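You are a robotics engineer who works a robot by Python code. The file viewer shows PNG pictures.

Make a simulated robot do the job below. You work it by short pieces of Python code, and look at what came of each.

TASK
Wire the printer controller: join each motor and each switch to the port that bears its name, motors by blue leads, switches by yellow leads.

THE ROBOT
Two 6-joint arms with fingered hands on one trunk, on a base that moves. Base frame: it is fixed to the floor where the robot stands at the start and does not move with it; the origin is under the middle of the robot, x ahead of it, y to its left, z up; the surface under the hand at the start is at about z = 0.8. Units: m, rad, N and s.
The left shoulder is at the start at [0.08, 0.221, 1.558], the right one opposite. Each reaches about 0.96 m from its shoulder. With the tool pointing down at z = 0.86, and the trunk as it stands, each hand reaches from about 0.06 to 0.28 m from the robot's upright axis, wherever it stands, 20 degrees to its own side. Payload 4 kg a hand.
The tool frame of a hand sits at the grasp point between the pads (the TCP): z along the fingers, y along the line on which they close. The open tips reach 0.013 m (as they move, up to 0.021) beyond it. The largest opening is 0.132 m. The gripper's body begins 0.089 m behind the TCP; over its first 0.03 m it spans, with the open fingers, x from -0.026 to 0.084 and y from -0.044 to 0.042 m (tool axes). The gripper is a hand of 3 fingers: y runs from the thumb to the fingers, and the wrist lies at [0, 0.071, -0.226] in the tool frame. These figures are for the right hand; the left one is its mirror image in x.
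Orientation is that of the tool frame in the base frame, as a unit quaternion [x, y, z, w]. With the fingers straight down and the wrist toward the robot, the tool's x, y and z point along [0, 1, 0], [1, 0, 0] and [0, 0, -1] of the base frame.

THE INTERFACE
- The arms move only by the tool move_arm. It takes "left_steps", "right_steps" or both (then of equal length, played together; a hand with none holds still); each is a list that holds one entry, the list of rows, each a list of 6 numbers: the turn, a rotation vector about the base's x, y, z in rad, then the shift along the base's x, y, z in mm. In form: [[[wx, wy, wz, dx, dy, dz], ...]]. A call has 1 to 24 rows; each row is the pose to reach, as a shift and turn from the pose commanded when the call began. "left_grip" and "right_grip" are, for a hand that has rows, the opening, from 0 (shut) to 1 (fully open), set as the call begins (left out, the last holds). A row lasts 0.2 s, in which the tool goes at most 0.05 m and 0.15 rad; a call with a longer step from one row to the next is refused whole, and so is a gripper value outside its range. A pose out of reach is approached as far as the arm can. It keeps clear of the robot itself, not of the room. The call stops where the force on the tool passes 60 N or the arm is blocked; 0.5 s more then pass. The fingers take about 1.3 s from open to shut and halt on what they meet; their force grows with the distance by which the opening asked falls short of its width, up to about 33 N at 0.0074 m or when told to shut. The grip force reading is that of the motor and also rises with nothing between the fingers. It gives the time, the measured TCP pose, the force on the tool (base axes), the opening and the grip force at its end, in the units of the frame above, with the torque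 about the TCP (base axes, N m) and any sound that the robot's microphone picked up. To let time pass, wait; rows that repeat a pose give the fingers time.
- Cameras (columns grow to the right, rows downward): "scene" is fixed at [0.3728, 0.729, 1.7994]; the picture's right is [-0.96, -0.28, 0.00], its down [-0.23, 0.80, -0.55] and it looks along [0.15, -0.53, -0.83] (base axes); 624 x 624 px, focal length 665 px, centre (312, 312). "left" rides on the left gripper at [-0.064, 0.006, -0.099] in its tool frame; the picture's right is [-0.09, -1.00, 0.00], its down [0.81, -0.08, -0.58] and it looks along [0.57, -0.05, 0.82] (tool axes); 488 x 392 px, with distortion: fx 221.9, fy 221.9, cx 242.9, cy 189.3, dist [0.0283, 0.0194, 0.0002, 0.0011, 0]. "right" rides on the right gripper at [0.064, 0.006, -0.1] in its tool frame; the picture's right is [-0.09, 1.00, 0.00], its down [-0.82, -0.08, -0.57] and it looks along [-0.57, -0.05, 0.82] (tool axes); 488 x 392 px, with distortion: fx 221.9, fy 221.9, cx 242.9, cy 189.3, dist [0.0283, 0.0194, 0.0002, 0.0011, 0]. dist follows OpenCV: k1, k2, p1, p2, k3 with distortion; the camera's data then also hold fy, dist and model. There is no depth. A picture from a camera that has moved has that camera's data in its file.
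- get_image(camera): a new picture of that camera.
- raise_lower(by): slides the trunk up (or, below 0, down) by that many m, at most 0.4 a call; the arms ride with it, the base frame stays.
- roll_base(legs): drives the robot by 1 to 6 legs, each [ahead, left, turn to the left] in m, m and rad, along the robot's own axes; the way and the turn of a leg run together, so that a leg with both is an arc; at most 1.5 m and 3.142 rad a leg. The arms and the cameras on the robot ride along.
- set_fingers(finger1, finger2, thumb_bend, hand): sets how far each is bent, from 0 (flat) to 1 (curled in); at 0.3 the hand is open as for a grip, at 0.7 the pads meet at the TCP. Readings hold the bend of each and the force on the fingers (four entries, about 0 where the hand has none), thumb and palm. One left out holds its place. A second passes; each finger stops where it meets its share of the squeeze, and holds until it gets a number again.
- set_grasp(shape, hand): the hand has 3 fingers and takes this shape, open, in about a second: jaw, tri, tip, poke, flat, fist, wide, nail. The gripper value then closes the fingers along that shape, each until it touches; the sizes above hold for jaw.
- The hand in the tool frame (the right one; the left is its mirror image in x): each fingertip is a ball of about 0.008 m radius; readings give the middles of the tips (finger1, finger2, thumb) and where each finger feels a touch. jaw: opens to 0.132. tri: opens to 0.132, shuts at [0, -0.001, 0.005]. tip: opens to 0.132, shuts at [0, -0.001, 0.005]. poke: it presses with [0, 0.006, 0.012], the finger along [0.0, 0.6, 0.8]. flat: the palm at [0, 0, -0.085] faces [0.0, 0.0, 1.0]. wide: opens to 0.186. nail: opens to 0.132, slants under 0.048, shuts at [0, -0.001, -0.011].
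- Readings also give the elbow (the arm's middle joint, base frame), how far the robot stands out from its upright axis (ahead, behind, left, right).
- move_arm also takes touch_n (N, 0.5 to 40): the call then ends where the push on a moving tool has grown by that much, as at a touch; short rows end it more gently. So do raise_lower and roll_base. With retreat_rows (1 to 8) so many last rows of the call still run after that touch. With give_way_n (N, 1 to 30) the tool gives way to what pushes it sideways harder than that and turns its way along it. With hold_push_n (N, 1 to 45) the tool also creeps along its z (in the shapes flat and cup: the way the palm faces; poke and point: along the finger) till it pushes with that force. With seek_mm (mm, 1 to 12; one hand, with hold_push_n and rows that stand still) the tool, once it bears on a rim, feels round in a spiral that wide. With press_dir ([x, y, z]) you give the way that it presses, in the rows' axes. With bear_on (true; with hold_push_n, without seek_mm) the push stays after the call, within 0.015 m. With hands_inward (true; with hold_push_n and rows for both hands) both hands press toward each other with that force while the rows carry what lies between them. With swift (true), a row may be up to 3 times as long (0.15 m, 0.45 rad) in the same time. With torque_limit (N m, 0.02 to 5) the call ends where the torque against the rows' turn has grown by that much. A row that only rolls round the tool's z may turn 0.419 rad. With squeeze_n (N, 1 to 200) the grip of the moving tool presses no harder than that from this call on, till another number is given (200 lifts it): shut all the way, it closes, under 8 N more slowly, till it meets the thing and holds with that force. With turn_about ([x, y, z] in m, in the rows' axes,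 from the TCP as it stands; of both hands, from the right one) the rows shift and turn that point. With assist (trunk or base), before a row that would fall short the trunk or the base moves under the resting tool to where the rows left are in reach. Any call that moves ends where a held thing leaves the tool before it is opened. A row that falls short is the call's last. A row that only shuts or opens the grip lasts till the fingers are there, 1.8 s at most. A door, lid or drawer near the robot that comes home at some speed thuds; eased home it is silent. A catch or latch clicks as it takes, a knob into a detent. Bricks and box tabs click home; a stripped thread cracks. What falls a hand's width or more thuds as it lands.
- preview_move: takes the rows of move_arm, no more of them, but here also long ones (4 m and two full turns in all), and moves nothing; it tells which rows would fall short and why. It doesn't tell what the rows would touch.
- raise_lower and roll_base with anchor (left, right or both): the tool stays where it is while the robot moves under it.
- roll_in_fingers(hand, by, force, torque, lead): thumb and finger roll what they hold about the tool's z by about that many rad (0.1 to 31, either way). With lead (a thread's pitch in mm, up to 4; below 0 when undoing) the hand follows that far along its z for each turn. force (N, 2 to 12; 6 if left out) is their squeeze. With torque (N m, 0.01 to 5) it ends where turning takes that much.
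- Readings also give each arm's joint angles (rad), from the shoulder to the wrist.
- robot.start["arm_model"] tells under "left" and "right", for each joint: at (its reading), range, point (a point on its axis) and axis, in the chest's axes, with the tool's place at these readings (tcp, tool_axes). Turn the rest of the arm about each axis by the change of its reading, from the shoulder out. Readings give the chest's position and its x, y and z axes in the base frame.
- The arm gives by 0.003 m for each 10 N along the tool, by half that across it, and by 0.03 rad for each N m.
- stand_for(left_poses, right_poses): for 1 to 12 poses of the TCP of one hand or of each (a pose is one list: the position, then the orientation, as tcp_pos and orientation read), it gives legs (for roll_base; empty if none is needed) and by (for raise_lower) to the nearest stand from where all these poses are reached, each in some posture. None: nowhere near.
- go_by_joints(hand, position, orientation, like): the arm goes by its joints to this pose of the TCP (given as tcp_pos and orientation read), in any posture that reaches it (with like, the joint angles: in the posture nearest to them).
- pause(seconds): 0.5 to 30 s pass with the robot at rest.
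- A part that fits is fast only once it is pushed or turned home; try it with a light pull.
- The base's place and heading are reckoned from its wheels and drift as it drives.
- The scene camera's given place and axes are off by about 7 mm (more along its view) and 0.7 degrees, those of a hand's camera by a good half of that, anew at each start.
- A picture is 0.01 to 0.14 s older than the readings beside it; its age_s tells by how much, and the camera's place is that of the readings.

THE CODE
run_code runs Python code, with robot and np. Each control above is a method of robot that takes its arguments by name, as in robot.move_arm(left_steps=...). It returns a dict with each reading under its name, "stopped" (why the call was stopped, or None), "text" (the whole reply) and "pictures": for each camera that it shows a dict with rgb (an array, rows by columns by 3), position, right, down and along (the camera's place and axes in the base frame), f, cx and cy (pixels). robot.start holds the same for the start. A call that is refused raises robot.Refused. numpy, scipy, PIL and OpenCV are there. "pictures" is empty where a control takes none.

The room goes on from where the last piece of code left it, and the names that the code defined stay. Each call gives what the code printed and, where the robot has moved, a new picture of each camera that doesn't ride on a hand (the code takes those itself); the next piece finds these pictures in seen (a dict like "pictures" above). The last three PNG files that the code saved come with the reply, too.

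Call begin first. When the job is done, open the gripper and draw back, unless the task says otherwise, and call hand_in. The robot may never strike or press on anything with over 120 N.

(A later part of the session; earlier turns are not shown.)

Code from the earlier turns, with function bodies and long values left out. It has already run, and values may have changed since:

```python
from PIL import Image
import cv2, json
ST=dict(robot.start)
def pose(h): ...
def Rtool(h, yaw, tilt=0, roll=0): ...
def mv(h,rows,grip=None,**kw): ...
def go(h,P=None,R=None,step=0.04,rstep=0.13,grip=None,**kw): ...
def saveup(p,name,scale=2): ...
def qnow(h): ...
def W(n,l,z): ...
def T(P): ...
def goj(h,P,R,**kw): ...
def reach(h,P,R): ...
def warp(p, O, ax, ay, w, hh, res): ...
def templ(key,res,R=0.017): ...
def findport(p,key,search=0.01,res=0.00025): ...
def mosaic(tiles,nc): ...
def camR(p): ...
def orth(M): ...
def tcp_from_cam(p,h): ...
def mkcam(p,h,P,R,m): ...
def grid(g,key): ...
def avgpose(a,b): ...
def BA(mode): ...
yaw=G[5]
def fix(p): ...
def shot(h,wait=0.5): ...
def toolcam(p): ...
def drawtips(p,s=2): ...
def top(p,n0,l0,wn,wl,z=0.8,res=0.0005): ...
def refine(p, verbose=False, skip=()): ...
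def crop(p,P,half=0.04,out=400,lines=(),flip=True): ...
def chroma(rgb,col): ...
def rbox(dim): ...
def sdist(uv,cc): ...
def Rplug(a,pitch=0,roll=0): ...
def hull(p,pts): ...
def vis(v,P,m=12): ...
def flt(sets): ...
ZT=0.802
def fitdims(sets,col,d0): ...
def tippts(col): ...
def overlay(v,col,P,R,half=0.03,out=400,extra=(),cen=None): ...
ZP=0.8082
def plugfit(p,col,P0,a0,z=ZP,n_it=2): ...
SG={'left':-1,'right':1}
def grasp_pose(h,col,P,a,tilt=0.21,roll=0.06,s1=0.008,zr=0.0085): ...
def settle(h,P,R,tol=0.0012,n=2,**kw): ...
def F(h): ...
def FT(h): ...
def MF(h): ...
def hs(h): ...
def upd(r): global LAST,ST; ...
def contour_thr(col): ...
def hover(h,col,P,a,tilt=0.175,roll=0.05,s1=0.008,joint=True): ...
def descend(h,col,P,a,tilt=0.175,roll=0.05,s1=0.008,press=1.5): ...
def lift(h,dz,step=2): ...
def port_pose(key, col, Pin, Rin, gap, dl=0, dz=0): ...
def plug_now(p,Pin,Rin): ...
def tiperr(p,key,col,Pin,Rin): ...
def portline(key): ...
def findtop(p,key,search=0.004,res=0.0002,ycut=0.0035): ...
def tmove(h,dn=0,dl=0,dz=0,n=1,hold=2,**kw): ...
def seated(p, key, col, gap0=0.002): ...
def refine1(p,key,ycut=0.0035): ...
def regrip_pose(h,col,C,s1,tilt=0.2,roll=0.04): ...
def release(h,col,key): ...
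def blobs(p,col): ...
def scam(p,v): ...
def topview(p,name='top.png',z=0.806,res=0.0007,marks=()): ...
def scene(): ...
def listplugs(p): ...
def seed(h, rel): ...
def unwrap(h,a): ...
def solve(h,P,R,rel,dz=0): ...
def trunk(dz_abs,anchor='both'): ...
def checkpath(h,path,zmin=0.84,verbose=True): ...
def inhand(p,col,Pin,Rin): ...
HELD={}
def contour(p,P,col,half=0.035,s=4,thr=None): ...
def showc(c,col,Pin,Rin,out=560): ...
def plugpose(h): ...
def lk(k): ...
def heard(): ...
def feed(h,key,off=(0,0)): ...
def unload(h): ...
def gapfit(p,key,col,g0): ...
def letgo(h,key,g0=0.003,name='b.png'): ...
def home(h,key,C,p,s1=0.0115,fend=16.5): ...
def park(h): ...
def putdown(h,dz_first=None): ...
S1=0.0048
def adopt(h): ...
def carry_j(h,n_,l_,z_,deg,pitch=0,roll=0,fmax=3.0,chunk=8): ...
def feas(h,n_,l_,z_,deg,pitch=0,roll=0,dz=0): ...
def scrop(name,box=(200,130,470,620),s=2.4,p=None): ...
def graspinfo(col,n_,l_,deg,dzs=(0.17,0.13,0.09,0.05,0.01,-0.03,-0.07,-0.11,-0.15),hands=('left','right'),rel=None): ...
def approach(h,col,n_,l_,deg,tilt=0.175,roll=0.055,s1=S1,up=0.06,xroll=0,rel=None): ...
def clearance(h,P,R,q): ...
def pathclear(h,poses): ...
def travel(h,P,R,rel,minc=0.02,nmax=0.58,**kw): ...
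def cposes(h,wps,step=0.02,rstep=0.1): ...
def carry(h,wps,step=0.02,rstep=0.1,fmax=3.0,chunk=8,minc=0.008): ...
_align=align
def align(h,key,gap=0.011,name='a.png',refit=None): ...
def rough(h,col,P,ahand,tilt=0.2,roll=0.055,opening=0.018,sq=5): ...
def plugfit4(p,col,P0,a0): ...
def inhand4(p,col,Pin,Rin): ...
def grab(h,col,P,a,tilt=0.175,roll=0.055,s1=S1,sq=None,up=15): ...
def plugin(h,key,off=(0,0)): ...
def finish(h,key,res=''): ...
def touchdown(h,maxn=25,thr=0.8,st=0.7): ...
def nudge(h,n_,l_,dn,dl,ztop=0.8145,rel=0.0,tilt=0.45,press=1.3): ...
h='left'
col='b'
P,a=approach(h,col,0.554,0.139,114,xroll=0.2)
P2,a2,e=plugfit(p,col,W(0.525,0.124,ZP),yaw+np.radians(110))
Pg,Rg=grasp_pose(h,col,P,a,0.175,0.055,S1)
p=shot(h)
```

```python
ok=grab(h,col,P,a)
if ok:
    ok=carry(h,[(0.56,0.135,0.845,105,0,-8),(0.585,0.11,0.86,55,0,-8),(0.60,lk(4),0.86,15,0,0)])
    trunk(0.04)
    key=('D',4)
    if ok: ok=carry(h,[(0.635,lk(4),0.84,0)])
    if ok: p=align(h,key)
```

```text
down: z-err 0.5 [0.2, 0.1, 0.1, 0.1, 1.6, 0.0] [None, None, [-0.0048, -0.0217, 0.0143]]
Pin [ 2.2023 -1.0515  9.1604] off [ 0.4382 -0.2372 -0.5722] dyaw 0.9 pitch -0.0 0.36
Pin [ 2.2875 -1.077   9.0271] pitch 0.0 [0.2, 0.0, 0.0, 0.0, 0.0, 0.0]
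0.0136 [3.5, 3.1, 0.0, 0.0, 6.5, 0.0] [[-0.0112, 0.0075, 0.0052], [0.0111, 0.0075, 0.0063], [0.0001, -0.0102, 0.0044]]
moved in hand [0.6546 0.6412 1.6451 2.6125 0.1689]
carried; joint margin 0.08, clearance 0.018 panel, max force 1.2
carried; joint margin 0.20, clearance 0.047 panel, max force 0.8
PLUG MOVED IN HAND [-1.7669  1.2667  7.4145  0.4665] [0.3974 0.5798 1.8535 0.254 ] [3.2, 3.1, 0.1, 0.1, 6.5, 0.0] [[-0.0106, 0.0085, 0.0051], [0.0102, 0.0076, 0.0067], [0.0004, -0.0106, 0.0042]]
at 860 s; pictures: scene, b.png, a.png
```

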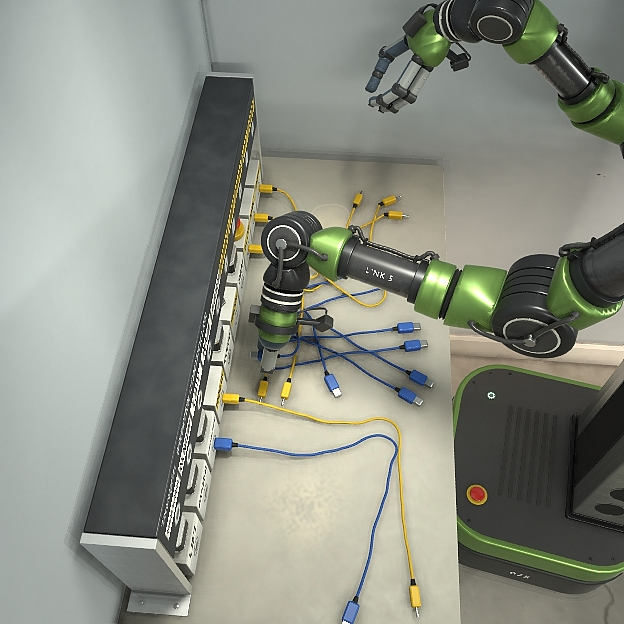

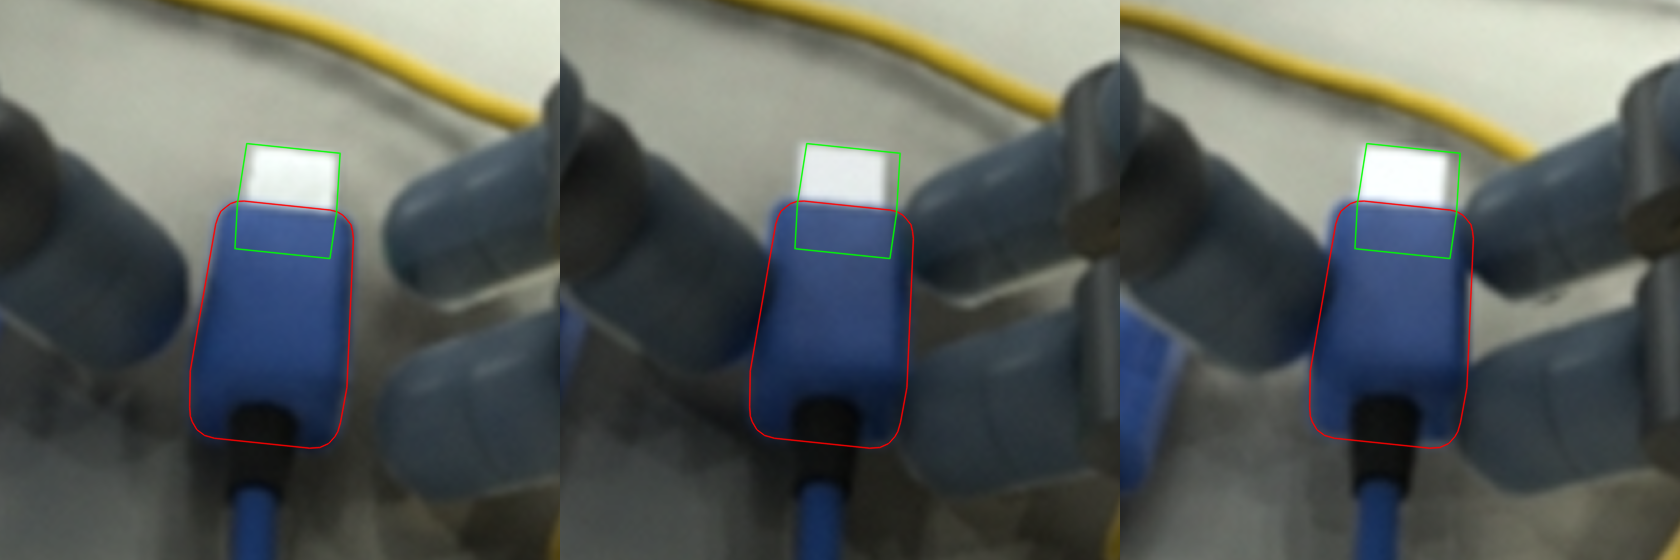

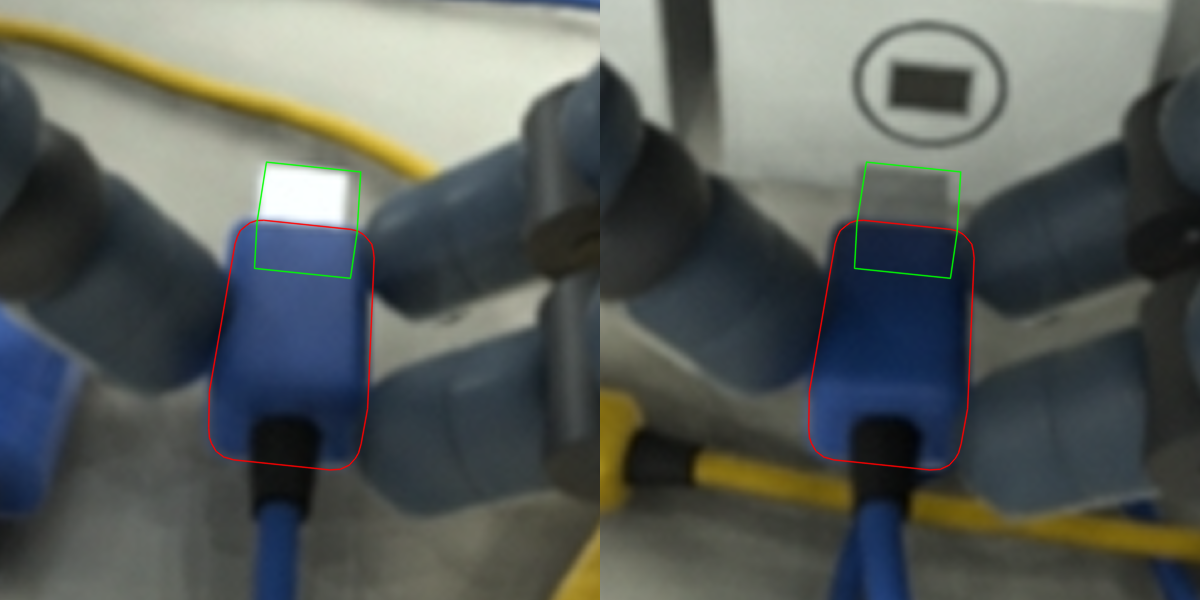

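```python
def chroma(rgb,col):
    f=rgb.astype(np.float32)
    if col=='b':
        c=f[...,2]-f[...,0]+8; ratio=(f[...,2]-f[...,0])/(f[...,2]+f[...,0]+10)
        w=np.clip((ratio-0.22)/0.16,0,1); w=np.maximum(w,np.clip((f[...,2]-105)/30,0,1))
        return c*w*(1+0.6*np.clip((110-f[...,2])/50,0,1))
    return np.minimum(f[...,0],f[...,1]*1.15)-f[...,2]-12
H=HELD[h]; p=shot(h)
print(inhand(H['ref'],col,H['Pin'],H['Rin'])[1],inhand(p,col,H['Pin'],H['Rin'])[1])
adopt(h)
Image.fromarray(np.hstack([showc(toolcam(v),col,H['Pin'],H['Rin']) for v in(H['ref'],p)])).save('b.png')
p=_align(h,key)
```

```text
[ 0.3463  0.8198 -0.4021  0.2651] [-1.1643  1.0806  0.0437  0.9441]
in-hand fit [-1.96 -0.15  6.31  0.46] at pick [ 0.   -0.    0.    0.27]
tip [-11.1615   0.4992   0.886 ] [0.0562 0.0887 0.2949] 0.88596684 [-0.0003  0.0004 -0.0003]
at 863 s; pictures: scene, b.png, a.png
```

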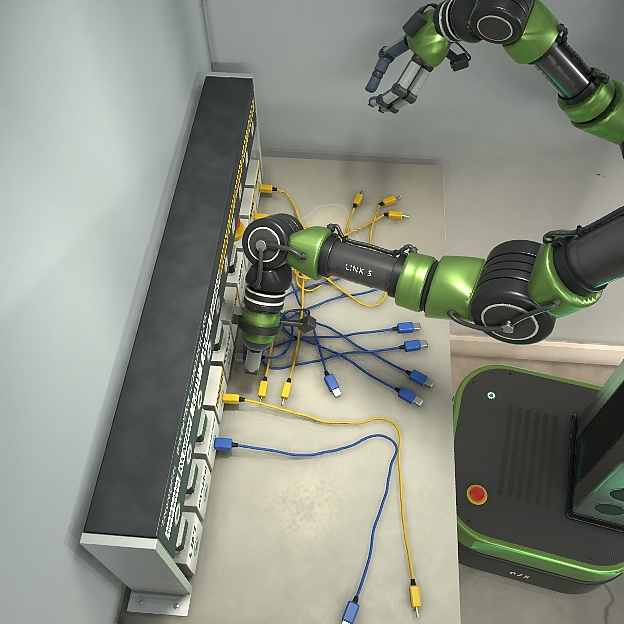

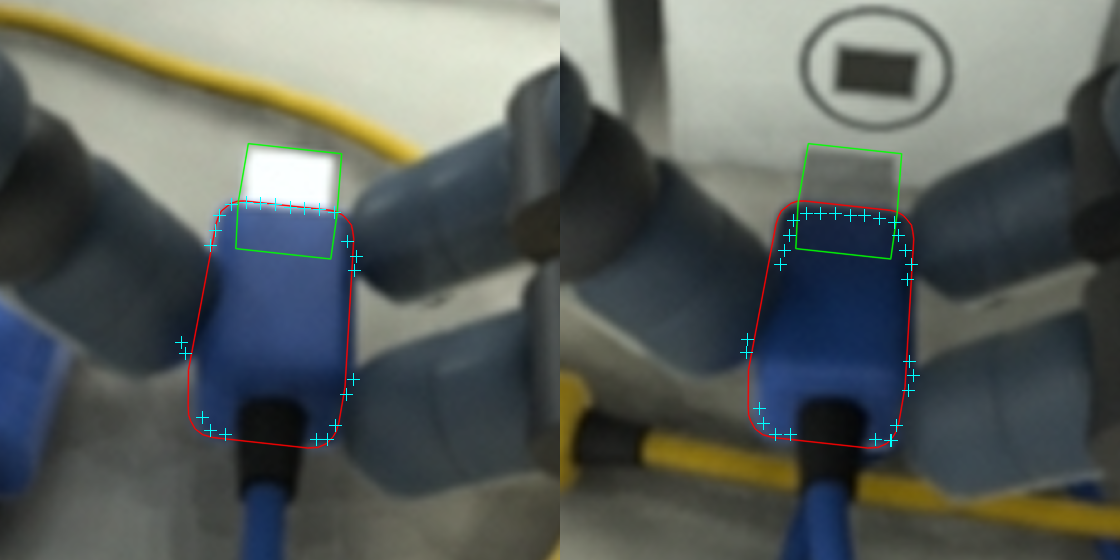

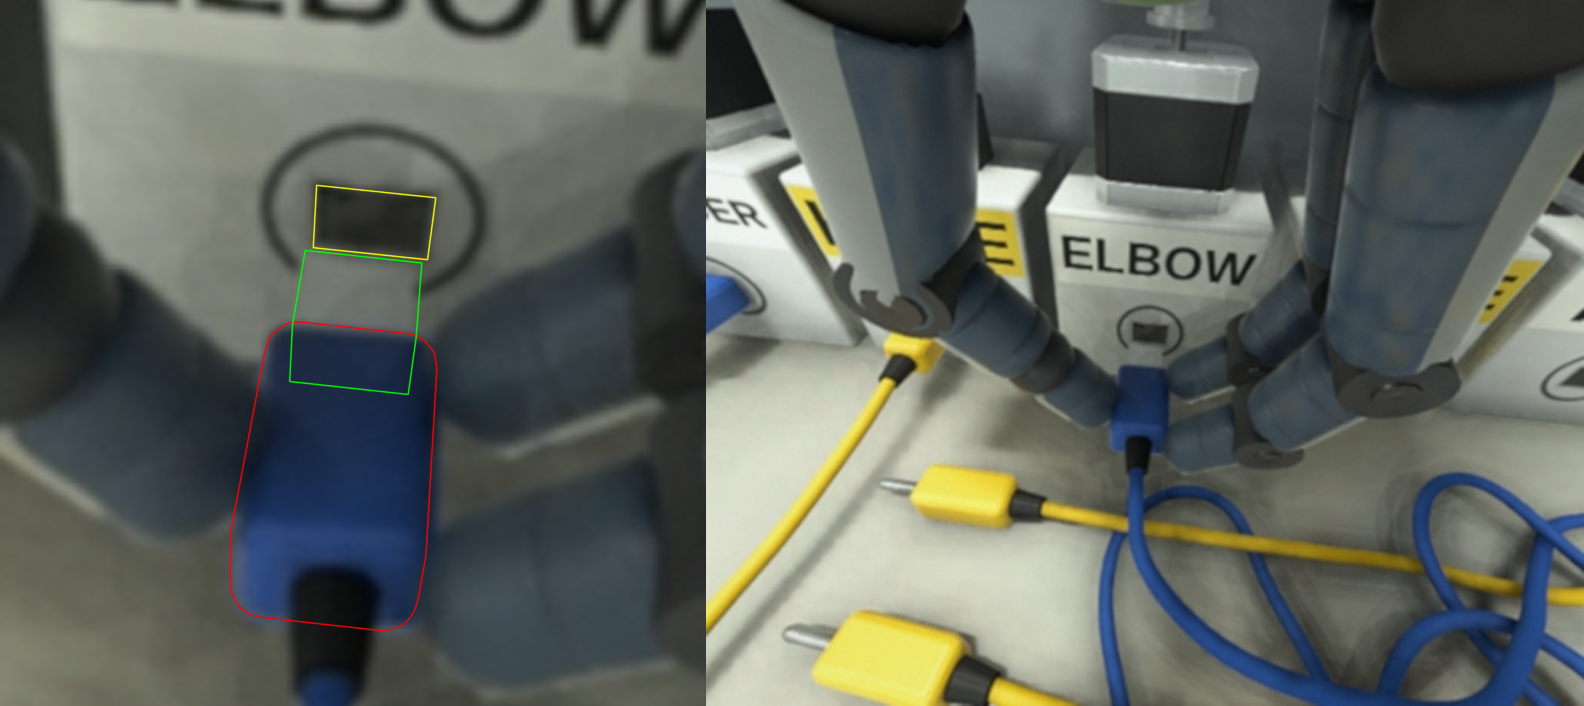

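```python
def chroma(rgb,col):
    f=rgb.astype(np.float32)
    if col=='b': return f[...,2]-f[...,0]+8
    return np.minimum(f[...,0],f[...,1]*1.15)-f[...,2]-12
def contour_b(p,P,col,**kw): return _contour2(p,P,col,**kw)
_contour2=contour
def contour(p,P,col,half=0.035,s=4,thr=None):
    if thr is None and col=='b': thr=36
    return _contour2(p,P,col,half,s,thr)
def plugin(h,key,off=(0,0)):
    H=HELD[h]; col=H['col']
    res=feed(h,key,off)
    ff=ST[h+'_finger forces']
    if res=='blocked' or -T(MF(h))[0]<4.5 or min(ff[0],ff[1])<1:
        p=refine1(shot(h),key,-0.006); C,Rp=plug_now(p,H['Pin'],H['Rin']); Image.fromarray(overlay(p,col,C,Rp,out=700,half=0.035,extra=[portline(key)],cen=C+Rp[:,0]*0.015)).save('b.png')
        if res=='blocked': tmove(h,-10,n=3)
        print('NOT IN'); return False
    p=shot(h,0); x=inhand(p,col,H['Pin'],H['Rin'])[1]; print('in hand now',x.round(1))
    if x[3]>1.2 or x[0]<-7 or abs(x[2])>10:
        print('SLIPPED?',x); Image.fromarray(overlay(toolcam(p),col,H['Pin'],H['Rin'],out=700,half=0.035)).save('b.png'); return False
    return finish(h,key,res)
if plugin(h,key):
    park(h); sc=scene(); topview(sc); listplugs(sc)
```

```text
tip [-7.4  0.1  0.3] [-0.4 -0.2  0. ] 0.8378853
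tip [-6.3 -0.1 -0.6] 0.8240618
deep -1:-0.1 0:-0.0 1:-0.5 2:1.0 3:1.7 4:2.5 5:3.3 6:3.4 7:4.1 8:4.8 9:4.9 10:6.6 11:7.7 12:9.5 13:9.4(0.3,1.6) 14:11.6(0.7,2.5) 15:11.5(0.9,1.8) tcp n 0.6795 [4.9, 6.4, 0.0, 0.0, 12.7, 0.0]
in hand now [-2.8 -0.3  4.4  0.3]
gap,lat [ 3.9 -1.4] 0.27 0.84414345
regrip corr [ 0.5 -0.1 -0.4]
[6.1, 7.4, 0.0, 0.0, 14.2, 0.1] [-0.3  0.1  0. ]
>>> heard: snap
snap 2.3 4.6 6.9 9.5 11.3 12.1 9.3* 9.5 11.2 13.3 15.2 17.1 tcp n 0.6749 [11.4, 10.3, 0.0, 0.1, 20.6, 0.0]
gap,lat [-0.4 -0.7] 0.3 0.7434938
b [[0.436, -0.127], [0.41, -0.093], [0.402, 0.005], [0.389, 0.04], [0.687, 0.086], [0.38, 0.102], [0.525, 0.123], [0.398, 0.136], [0.688, 0.245], [0.474, 0.474]]
y [[0.688, -0.308], [0.499, -0.293], [0.436, -0.294], [0.424, -0.257], [0.688, -0.229], [0.688, -0.15], [0.637, 0.144], [0.598, 0.144], [0.688, 0.166], [0.386, 0.447]]
at 911 s; pictures: scene, b.png, top.png
```

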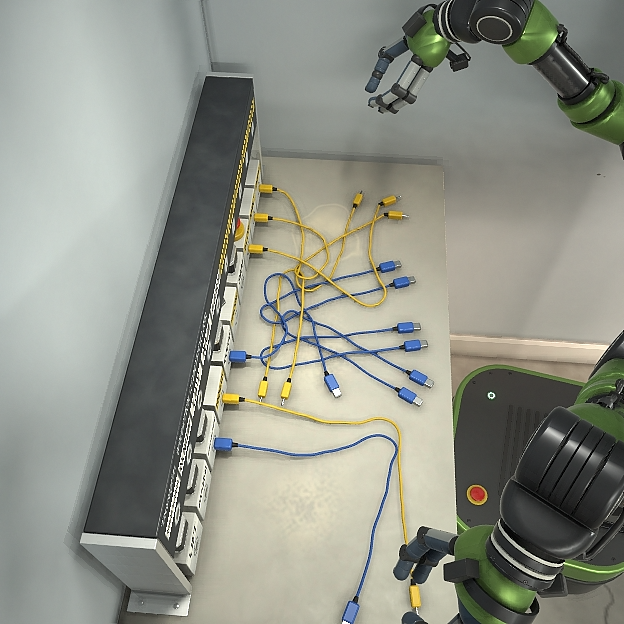

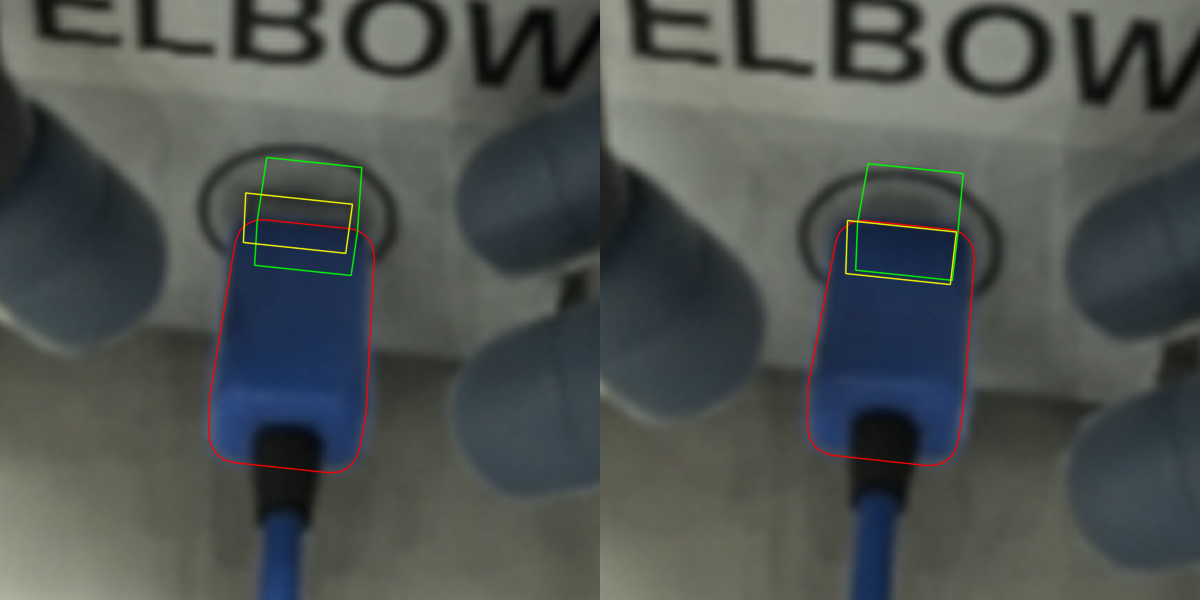

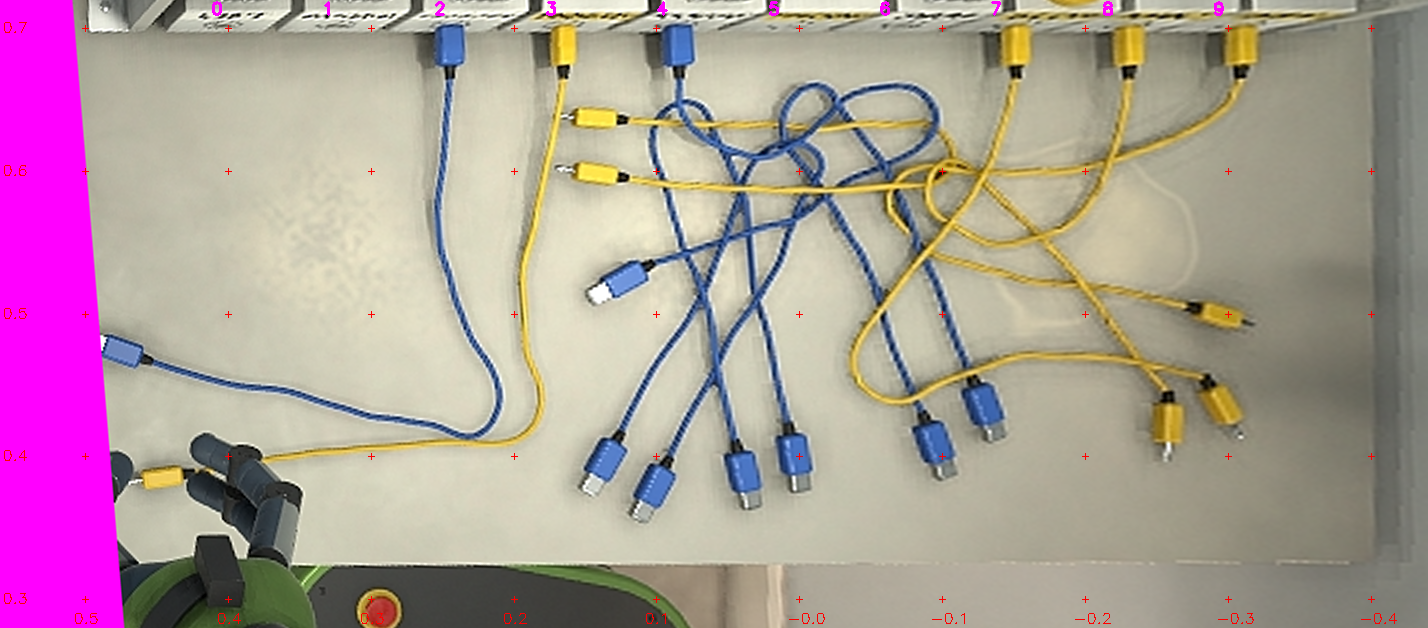

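```python
def push(h,n_,l_,moves,rel=0.0,tilt=0.6,opening=0.008):
    R=Rtool(h,yaw+rel,tilt,-SG[h]*0.05); tip=np.array([0.012*SG[h],0.008+opening/2-0.001,0.005])
    P=W(n_,l_,ZT+0.0095)-R@tip
    travel(h,P+[0,0,0.05],R,rel,grip=opening/0.132,minc=0.005); go(h,P+[0,0,0.02],R,step=0.008); go(h,P+[0,0,0.004],R,step=0.003)
    if sum(ST[h+'_finger forces'])<1: touchdown(h,8,0.7)
    mv(h,[[0,0,0,0,0,1.0]]*2); print('z err',pose(h)[0][2]-P[2])
    for dn,dl in moves:
        tmove(h,dn,dl,0,n=int(max(2,np.hypot(dn,dl)/4)),hold=1); print(ST[h+'_finger forces'])
    dn,dl=moves[-1]; s=3/np.hypot(dn,dl); tmove(h,-dn*s,-dl*s,2,hold=0); lift(h,35,7)
h='left'
push(h,0.617,0.146,[(-34,0)])
graspinfo('y',.567,.143,100,dzs=np.arange(0.08,0.15,0.01),hands=('left',))
p=shot(h); saveup(p,'a.png')
```

```text
touch z 0.8229 [0.0, 0.0, 0.1, 0.1, 0.1, 0.0] None
z err 0.00016146652850101972
[0.3, 0.1, 0.0, 0.1, 0.1, 0.0]
y 0.567 0.143 100 l: [0.08] 0.06/-- q7 0.4; [0.09] 0.11/-- q7 0.4; [0.10] 0.16/-- q7 0.4; [0.11] 0.22/0.02 q7 0.4; [0.12] 0.14/0.06 q7 0.4;
at 926 s; pictures: scene, a.png
```

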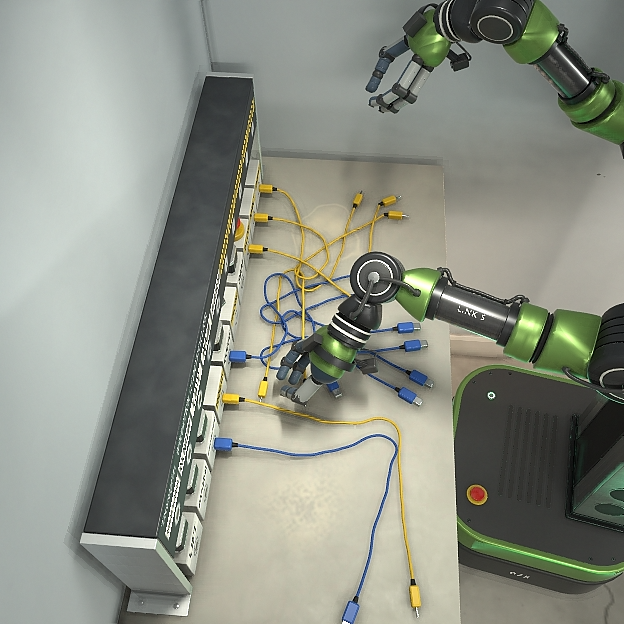

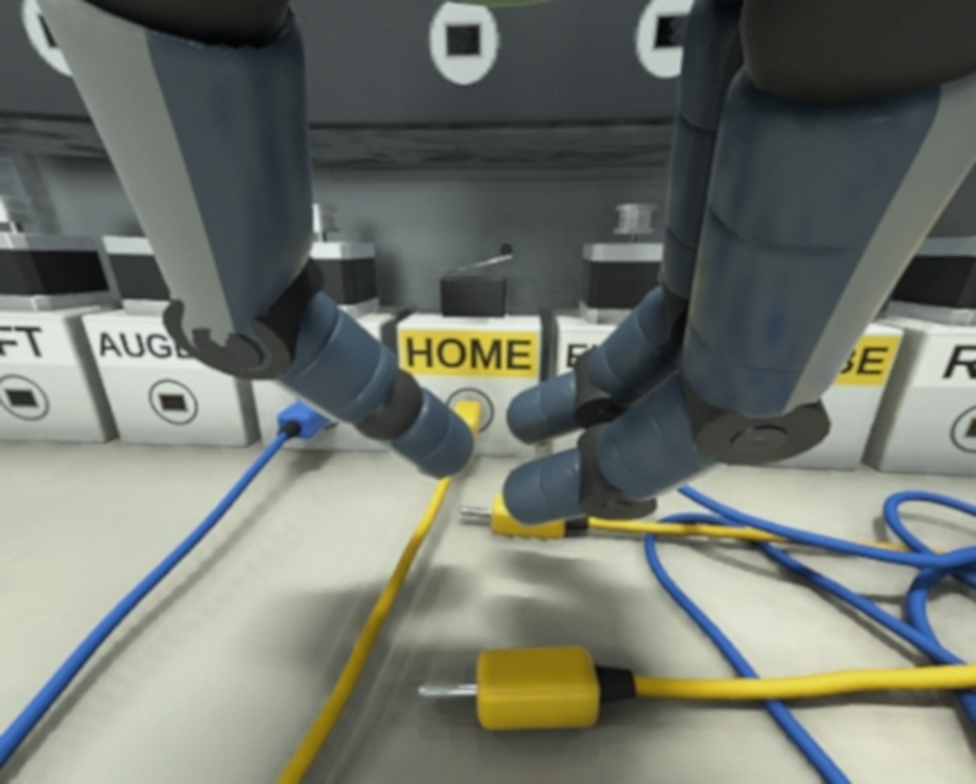

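```python
P,a,e=plugfit(p,'y',W(0.567,0.143,ZP),yaw+np.radians(95)); print(T(P),np.degrees(a-yaw),e)
go(h,W(0.56,0.14,0.89)); trunk(0.108)
col='y'; t=T(P)
P,a=approach(h,col,t[0],t[1],np.degrees(a-yaw),xroll=0.25)
ok=grab(h,col,P,a)
if ok:
    adopt(h)
    d0=np.degrees(a-yaw)
    wps=[(0.555,0.135,0.85,d0+5,0,-12),(0.47,0.07,0.89,140,10,-15),(0.41,-0.05,0.90,175,10,-5),(0.385,-0.185,0.86,205,0,0)]
    print(pathclear(h,cposes(h,wps)))
```

```text
[0.5665 0.1424 0.8082] 96.84328206130336 0.37483127146246886
plug [0.5671 0.1433 0.8082] 95.8 0.11
plug [0.566  0.1428 0.8082] 96.06987079842864 0.1438824967821546
down: z-err 0.4 [0.1, 0.0, 0.0, 0.0, 1.8, 0.0] [None, None, [-0.005, -0.02, 0.0148]]
Pin [ 3.4677 -0.0226  8.4378] off [ 1.4739 -1.1652  0.488 ] dyaw 0.2 pitch 0.0 0.13
Pin [ 1.4059 -1.9597  8.4697] pitch 0.8 [0.1, 0.0, 0.0, 0.0, 0.0, 0.1]
0.01 [3.5, 3.9, 0.0, 0.1, 7.5, 0.0] [[-0.0125, 0.0072, 0.004], [0.0115, 0.0058, 0.0066], [-0.0006, -0.0066, 0.0041]]
moved in hand [ 0.1827 -1.3786  2.6153  3.279   0.2094]
((np.float64(0.024795682412237313), 'panel', array([0.5641, 0.1385, 0.8404])), np.float64(0.06143191610119314))
at 949 s; pictures: scene, a.png, b.png
```

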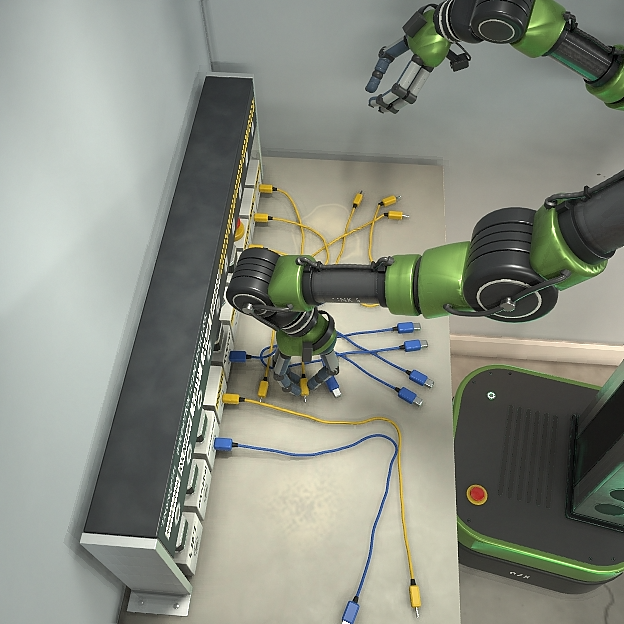

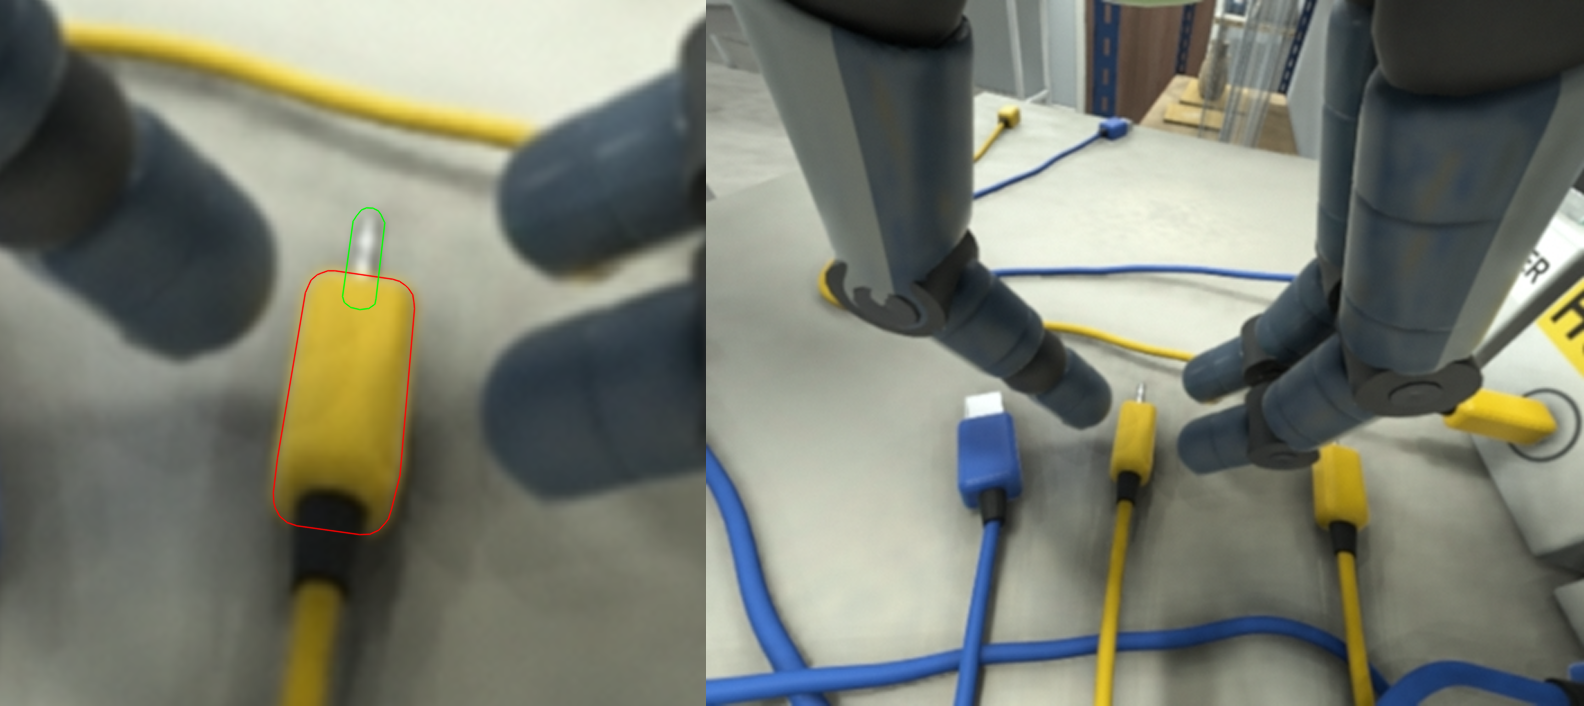

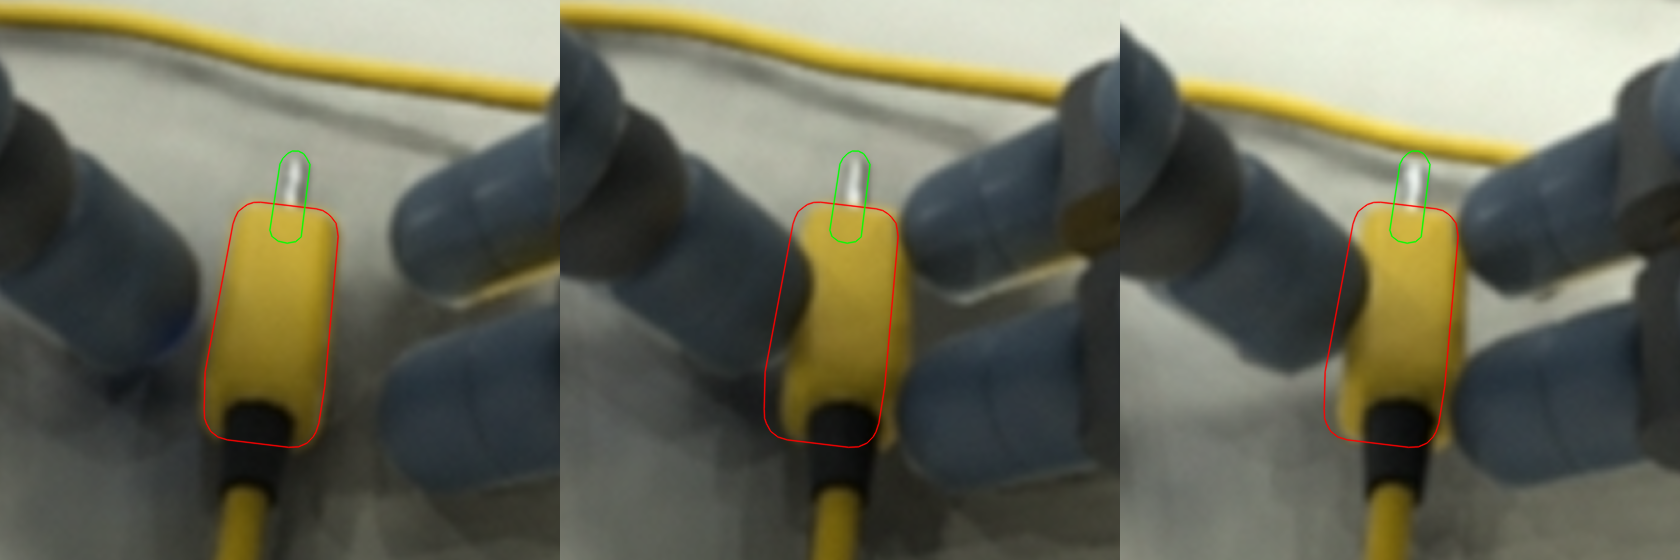

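```python
import inspect
sc=scene(); topview(sc)
```

```text
at 949 s; pictures: top.png
```

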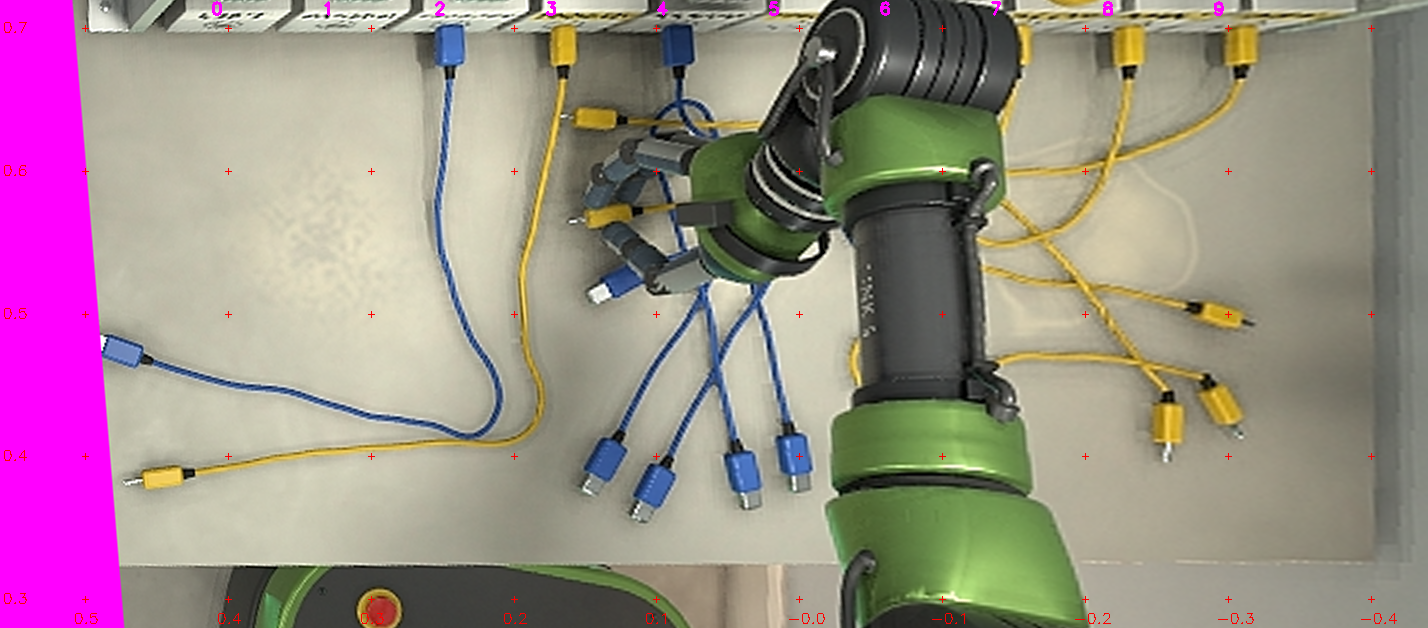

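```python
ok=carry(h,wps)
p=shot(h); H=HELD[h]
print(inhand(p,'y',H['Pin'],H['Rin'])[1])
Image.fromarray(np.hstack([overlay(toolcam(p),'y',H['Pin'],H['Rin'],out=705,half=0.035),cv2.resize(p['rgb'][::-1,::-1],None,fx=1.8,fy=1.8,interpolation=cv2.INTER_CUBIC)[:705]])).save('a.png')
sc=scene(); topview(sc)
```

```text
carried; joint margin 0.06, clearance 0.025 panel, max force 1.3
[-1.2021  0.1433  0.5136  0.4062]
at 957 s; pictures: scene, a.png, top.png
```

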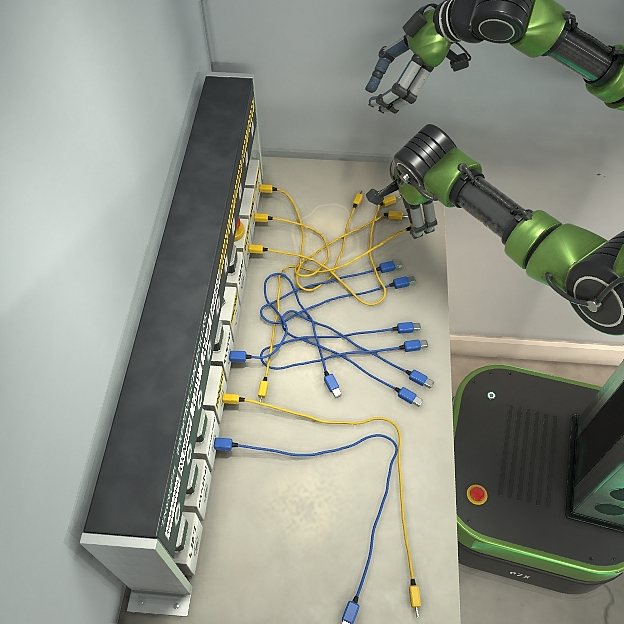

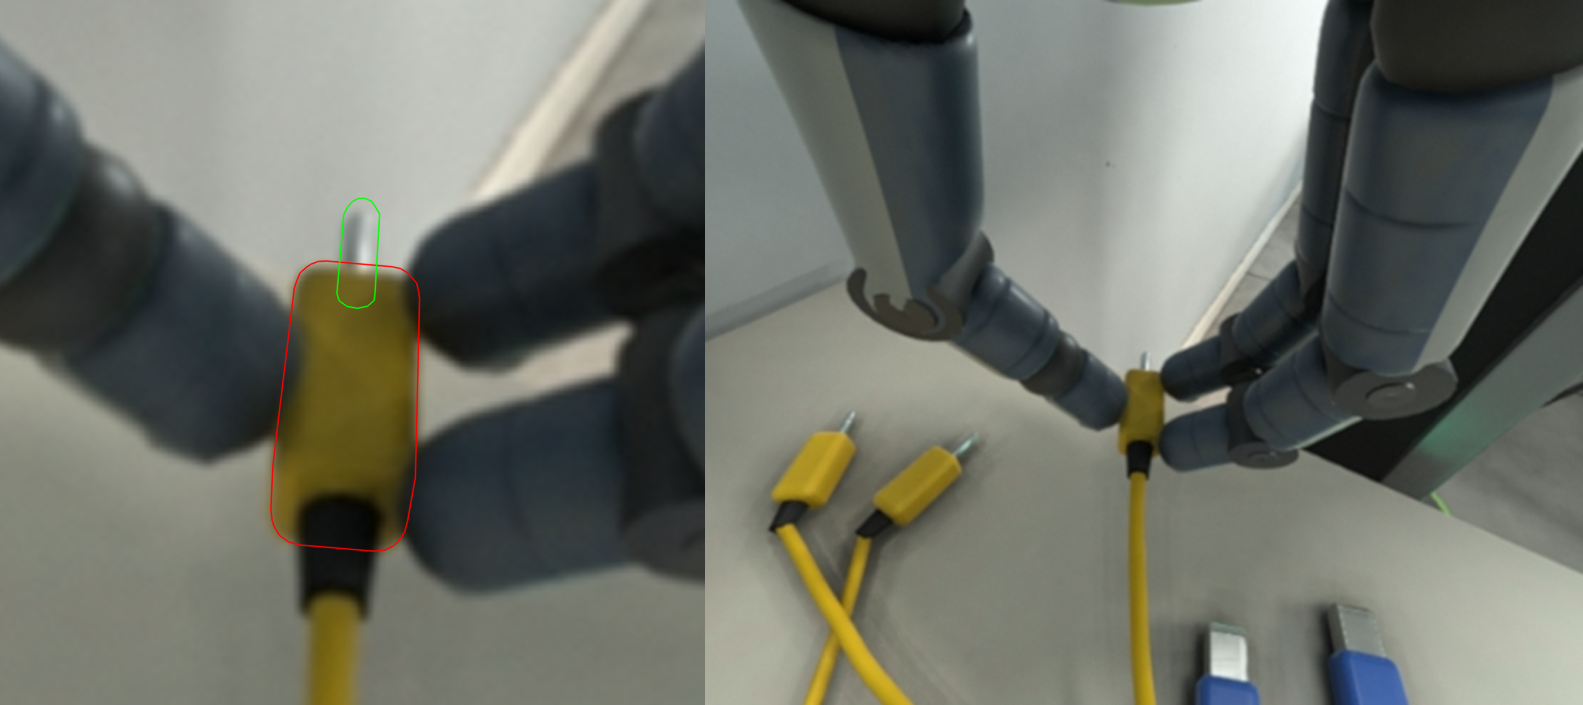

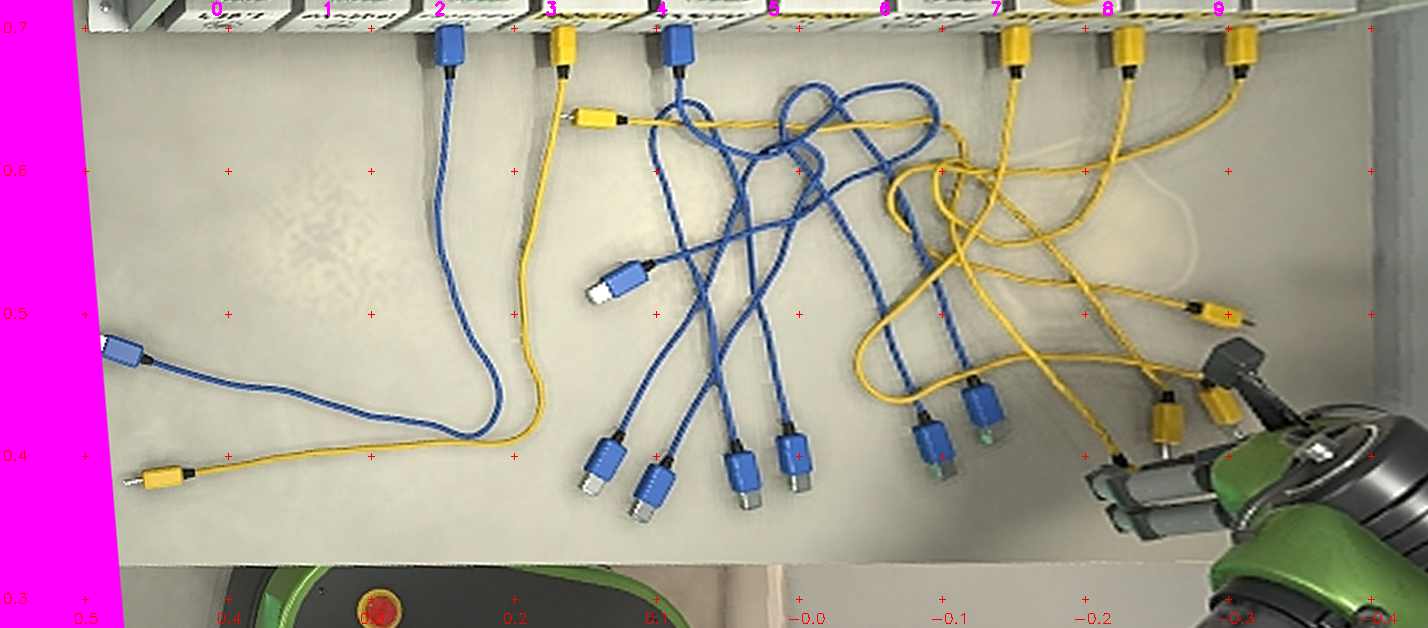

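```python
C,a=putdown(h); print(T(C),np.degrees(a-yaw))
lift(h,40,10)
park('left')
sc=scene(); topview(sc); listplugs(sc)
```

```text
[ 0.3853 -0.1842  0.8072] -155.3583386036272
b [[0.436, -0.127], [0.41, -0.093], [0.402, 0.005], [0.389, 0.04], [0.687, 0.086], [0.38, 0.102], [0.525, 0.123], [0.398, 0.136], [0.687, 0.245], [0.474, 0.474]]
y [[0.688, -0.308], [0.499, -0.294], [0.436, -0.294], [0.424, -0.256], [0.688, -0.229], [0.384, -0.182], [0.688, -0.15], [0.594, -0.132], [0.637, 0.144], [0.688, 0.166], [0.386, 0.446]]
at 978 s; pictures: scene, top.png
```

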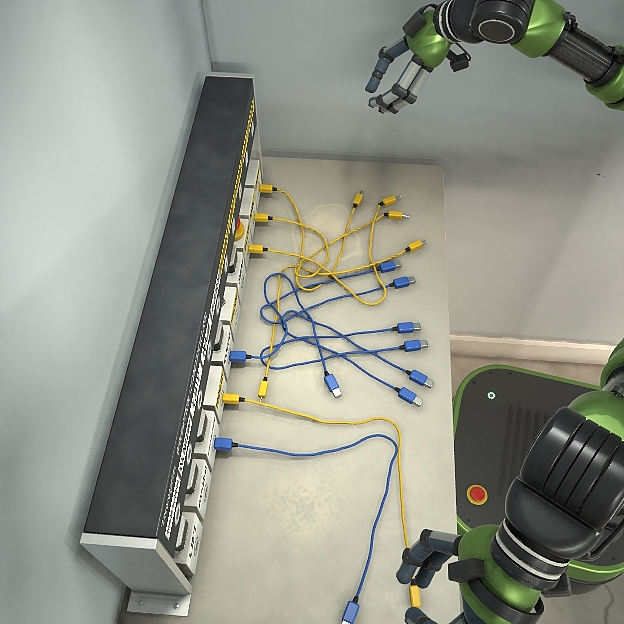

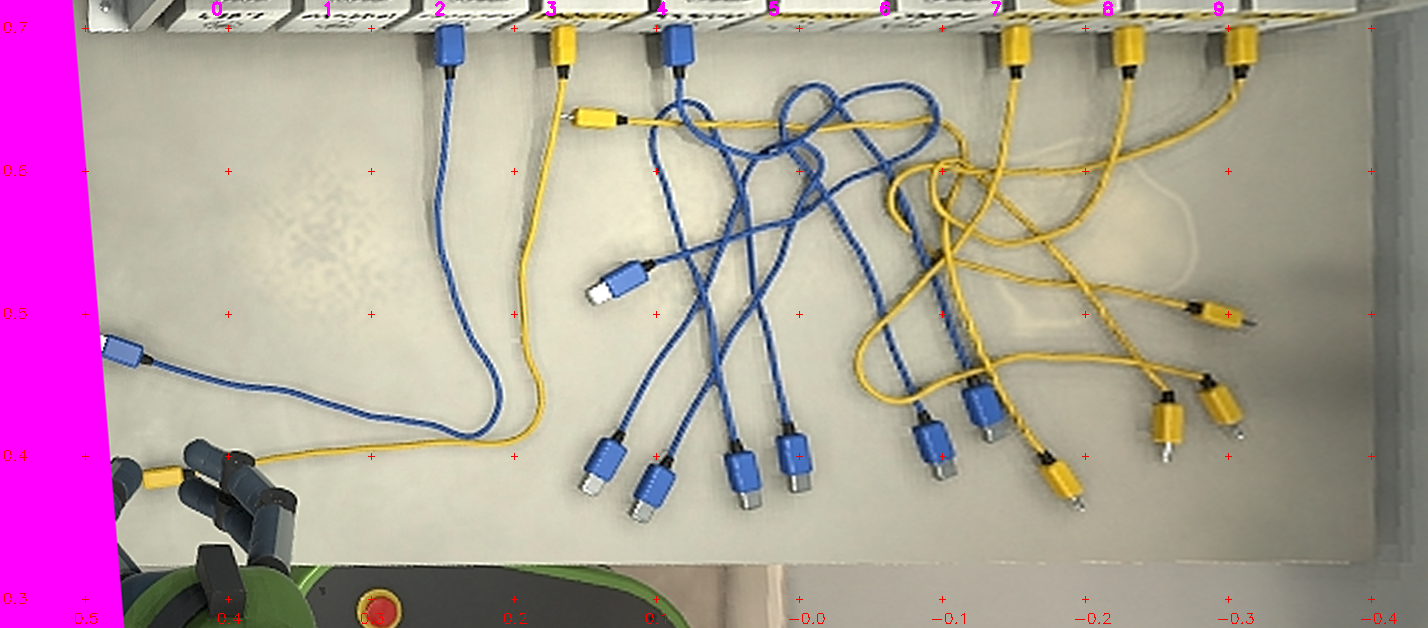

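```python
h='left'
R=Rtool(h,yaw,0.6,-SG[h]*0.05); tip=np.array([0.012*SG[h],0.011,0.005])
cur=ST['chest position'][2]-1.41
for dz in (0.11,0.07,0.03):
    for n_ in (0.655,0.58):
        P=W(n_,0.127,ZT+0.0095)-R@tip
        q,ok,m=solve(h,P,R,0,dz-cur); print(dz,n_,ok,round(m,2),clearance(h,P,R,q) if ok else '')
graspinfo('y',0.60,0.135,50,hands=('left',))
graspinfo('y',0.58,0.14,80,hands=('left',))
```

```text
0.11 0.655 True 0.6 (np.float64(0.015279136708065695), 'panel')
0.11 0.58 True 0.76 (np.float64(0.035117412093048986), 'table')
0.07 0.655 True 0.77 (np.float64(0.015279136708065695), 'panel')
0.07 0.58 True 0.68 (np.float64(0.035117412093048986), 'table')
0.03 0.655 True 0.69 (np.float64(0.015279136708065695), 'panel')
0.03 0.58 True 0.61 (np.float64(0.035117412093048986), 'table')
y 0.6 0.135 50 l: [0.13] -0.01/0.21 q7 -0.2; [0.09] 0.21/0.07 q7 -0.3; [0.05] 0.07/-- q7 -0.4;
y 0.58 0.14 80 l: [0.09] 0.12/-- q7 0.1;
at 978 s; pictures: none, as the robot has not moved
```

```python
trunk(0.09)
push('left',0.657,0.127,[(-25,0),(-25,3),(-20,4)])
p=shot('left'); saveup(p,'a.png') if 'saveup' in globals() else None
sc=scene(); topview(sc); listplugs(sc)
```

```text
touch z 0.8279 [0.0, 0.8, 0.1, 0.0, 0.0, 0.0] [None, [0.0081, 0.0312, -0.0016], None]
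z err 0.005061466528500924
[0.1, 0.1, 0.0, 0.0, 0.0, 0.0]
[0.4, 0.0, 0.0, 0.0, 0.0, 0.1]
[0.3, 0.0, 0.0, 0.0, 0.0, 0.1]
b [[0.401, 0.005], [0.389, 0.041], [0.687, 0.086], [0.38, 0.102], [0.524, 0.123], [0.398, 0.136], [0.688, 0.245], [0.474, 0.474]]
y [[0.688, -0.308], [0.499, -0.294], [0.436, -0.294], [0.424, -0.256], [0.688, -0.229], [0.384, -0.182], [0.688, -0.15], [0.604, -0.107], [0.568, 0.152], [0.688, 0.166], [0.386, 0.447]]
at 994 s; pictures: scene, a.png, top.png
```

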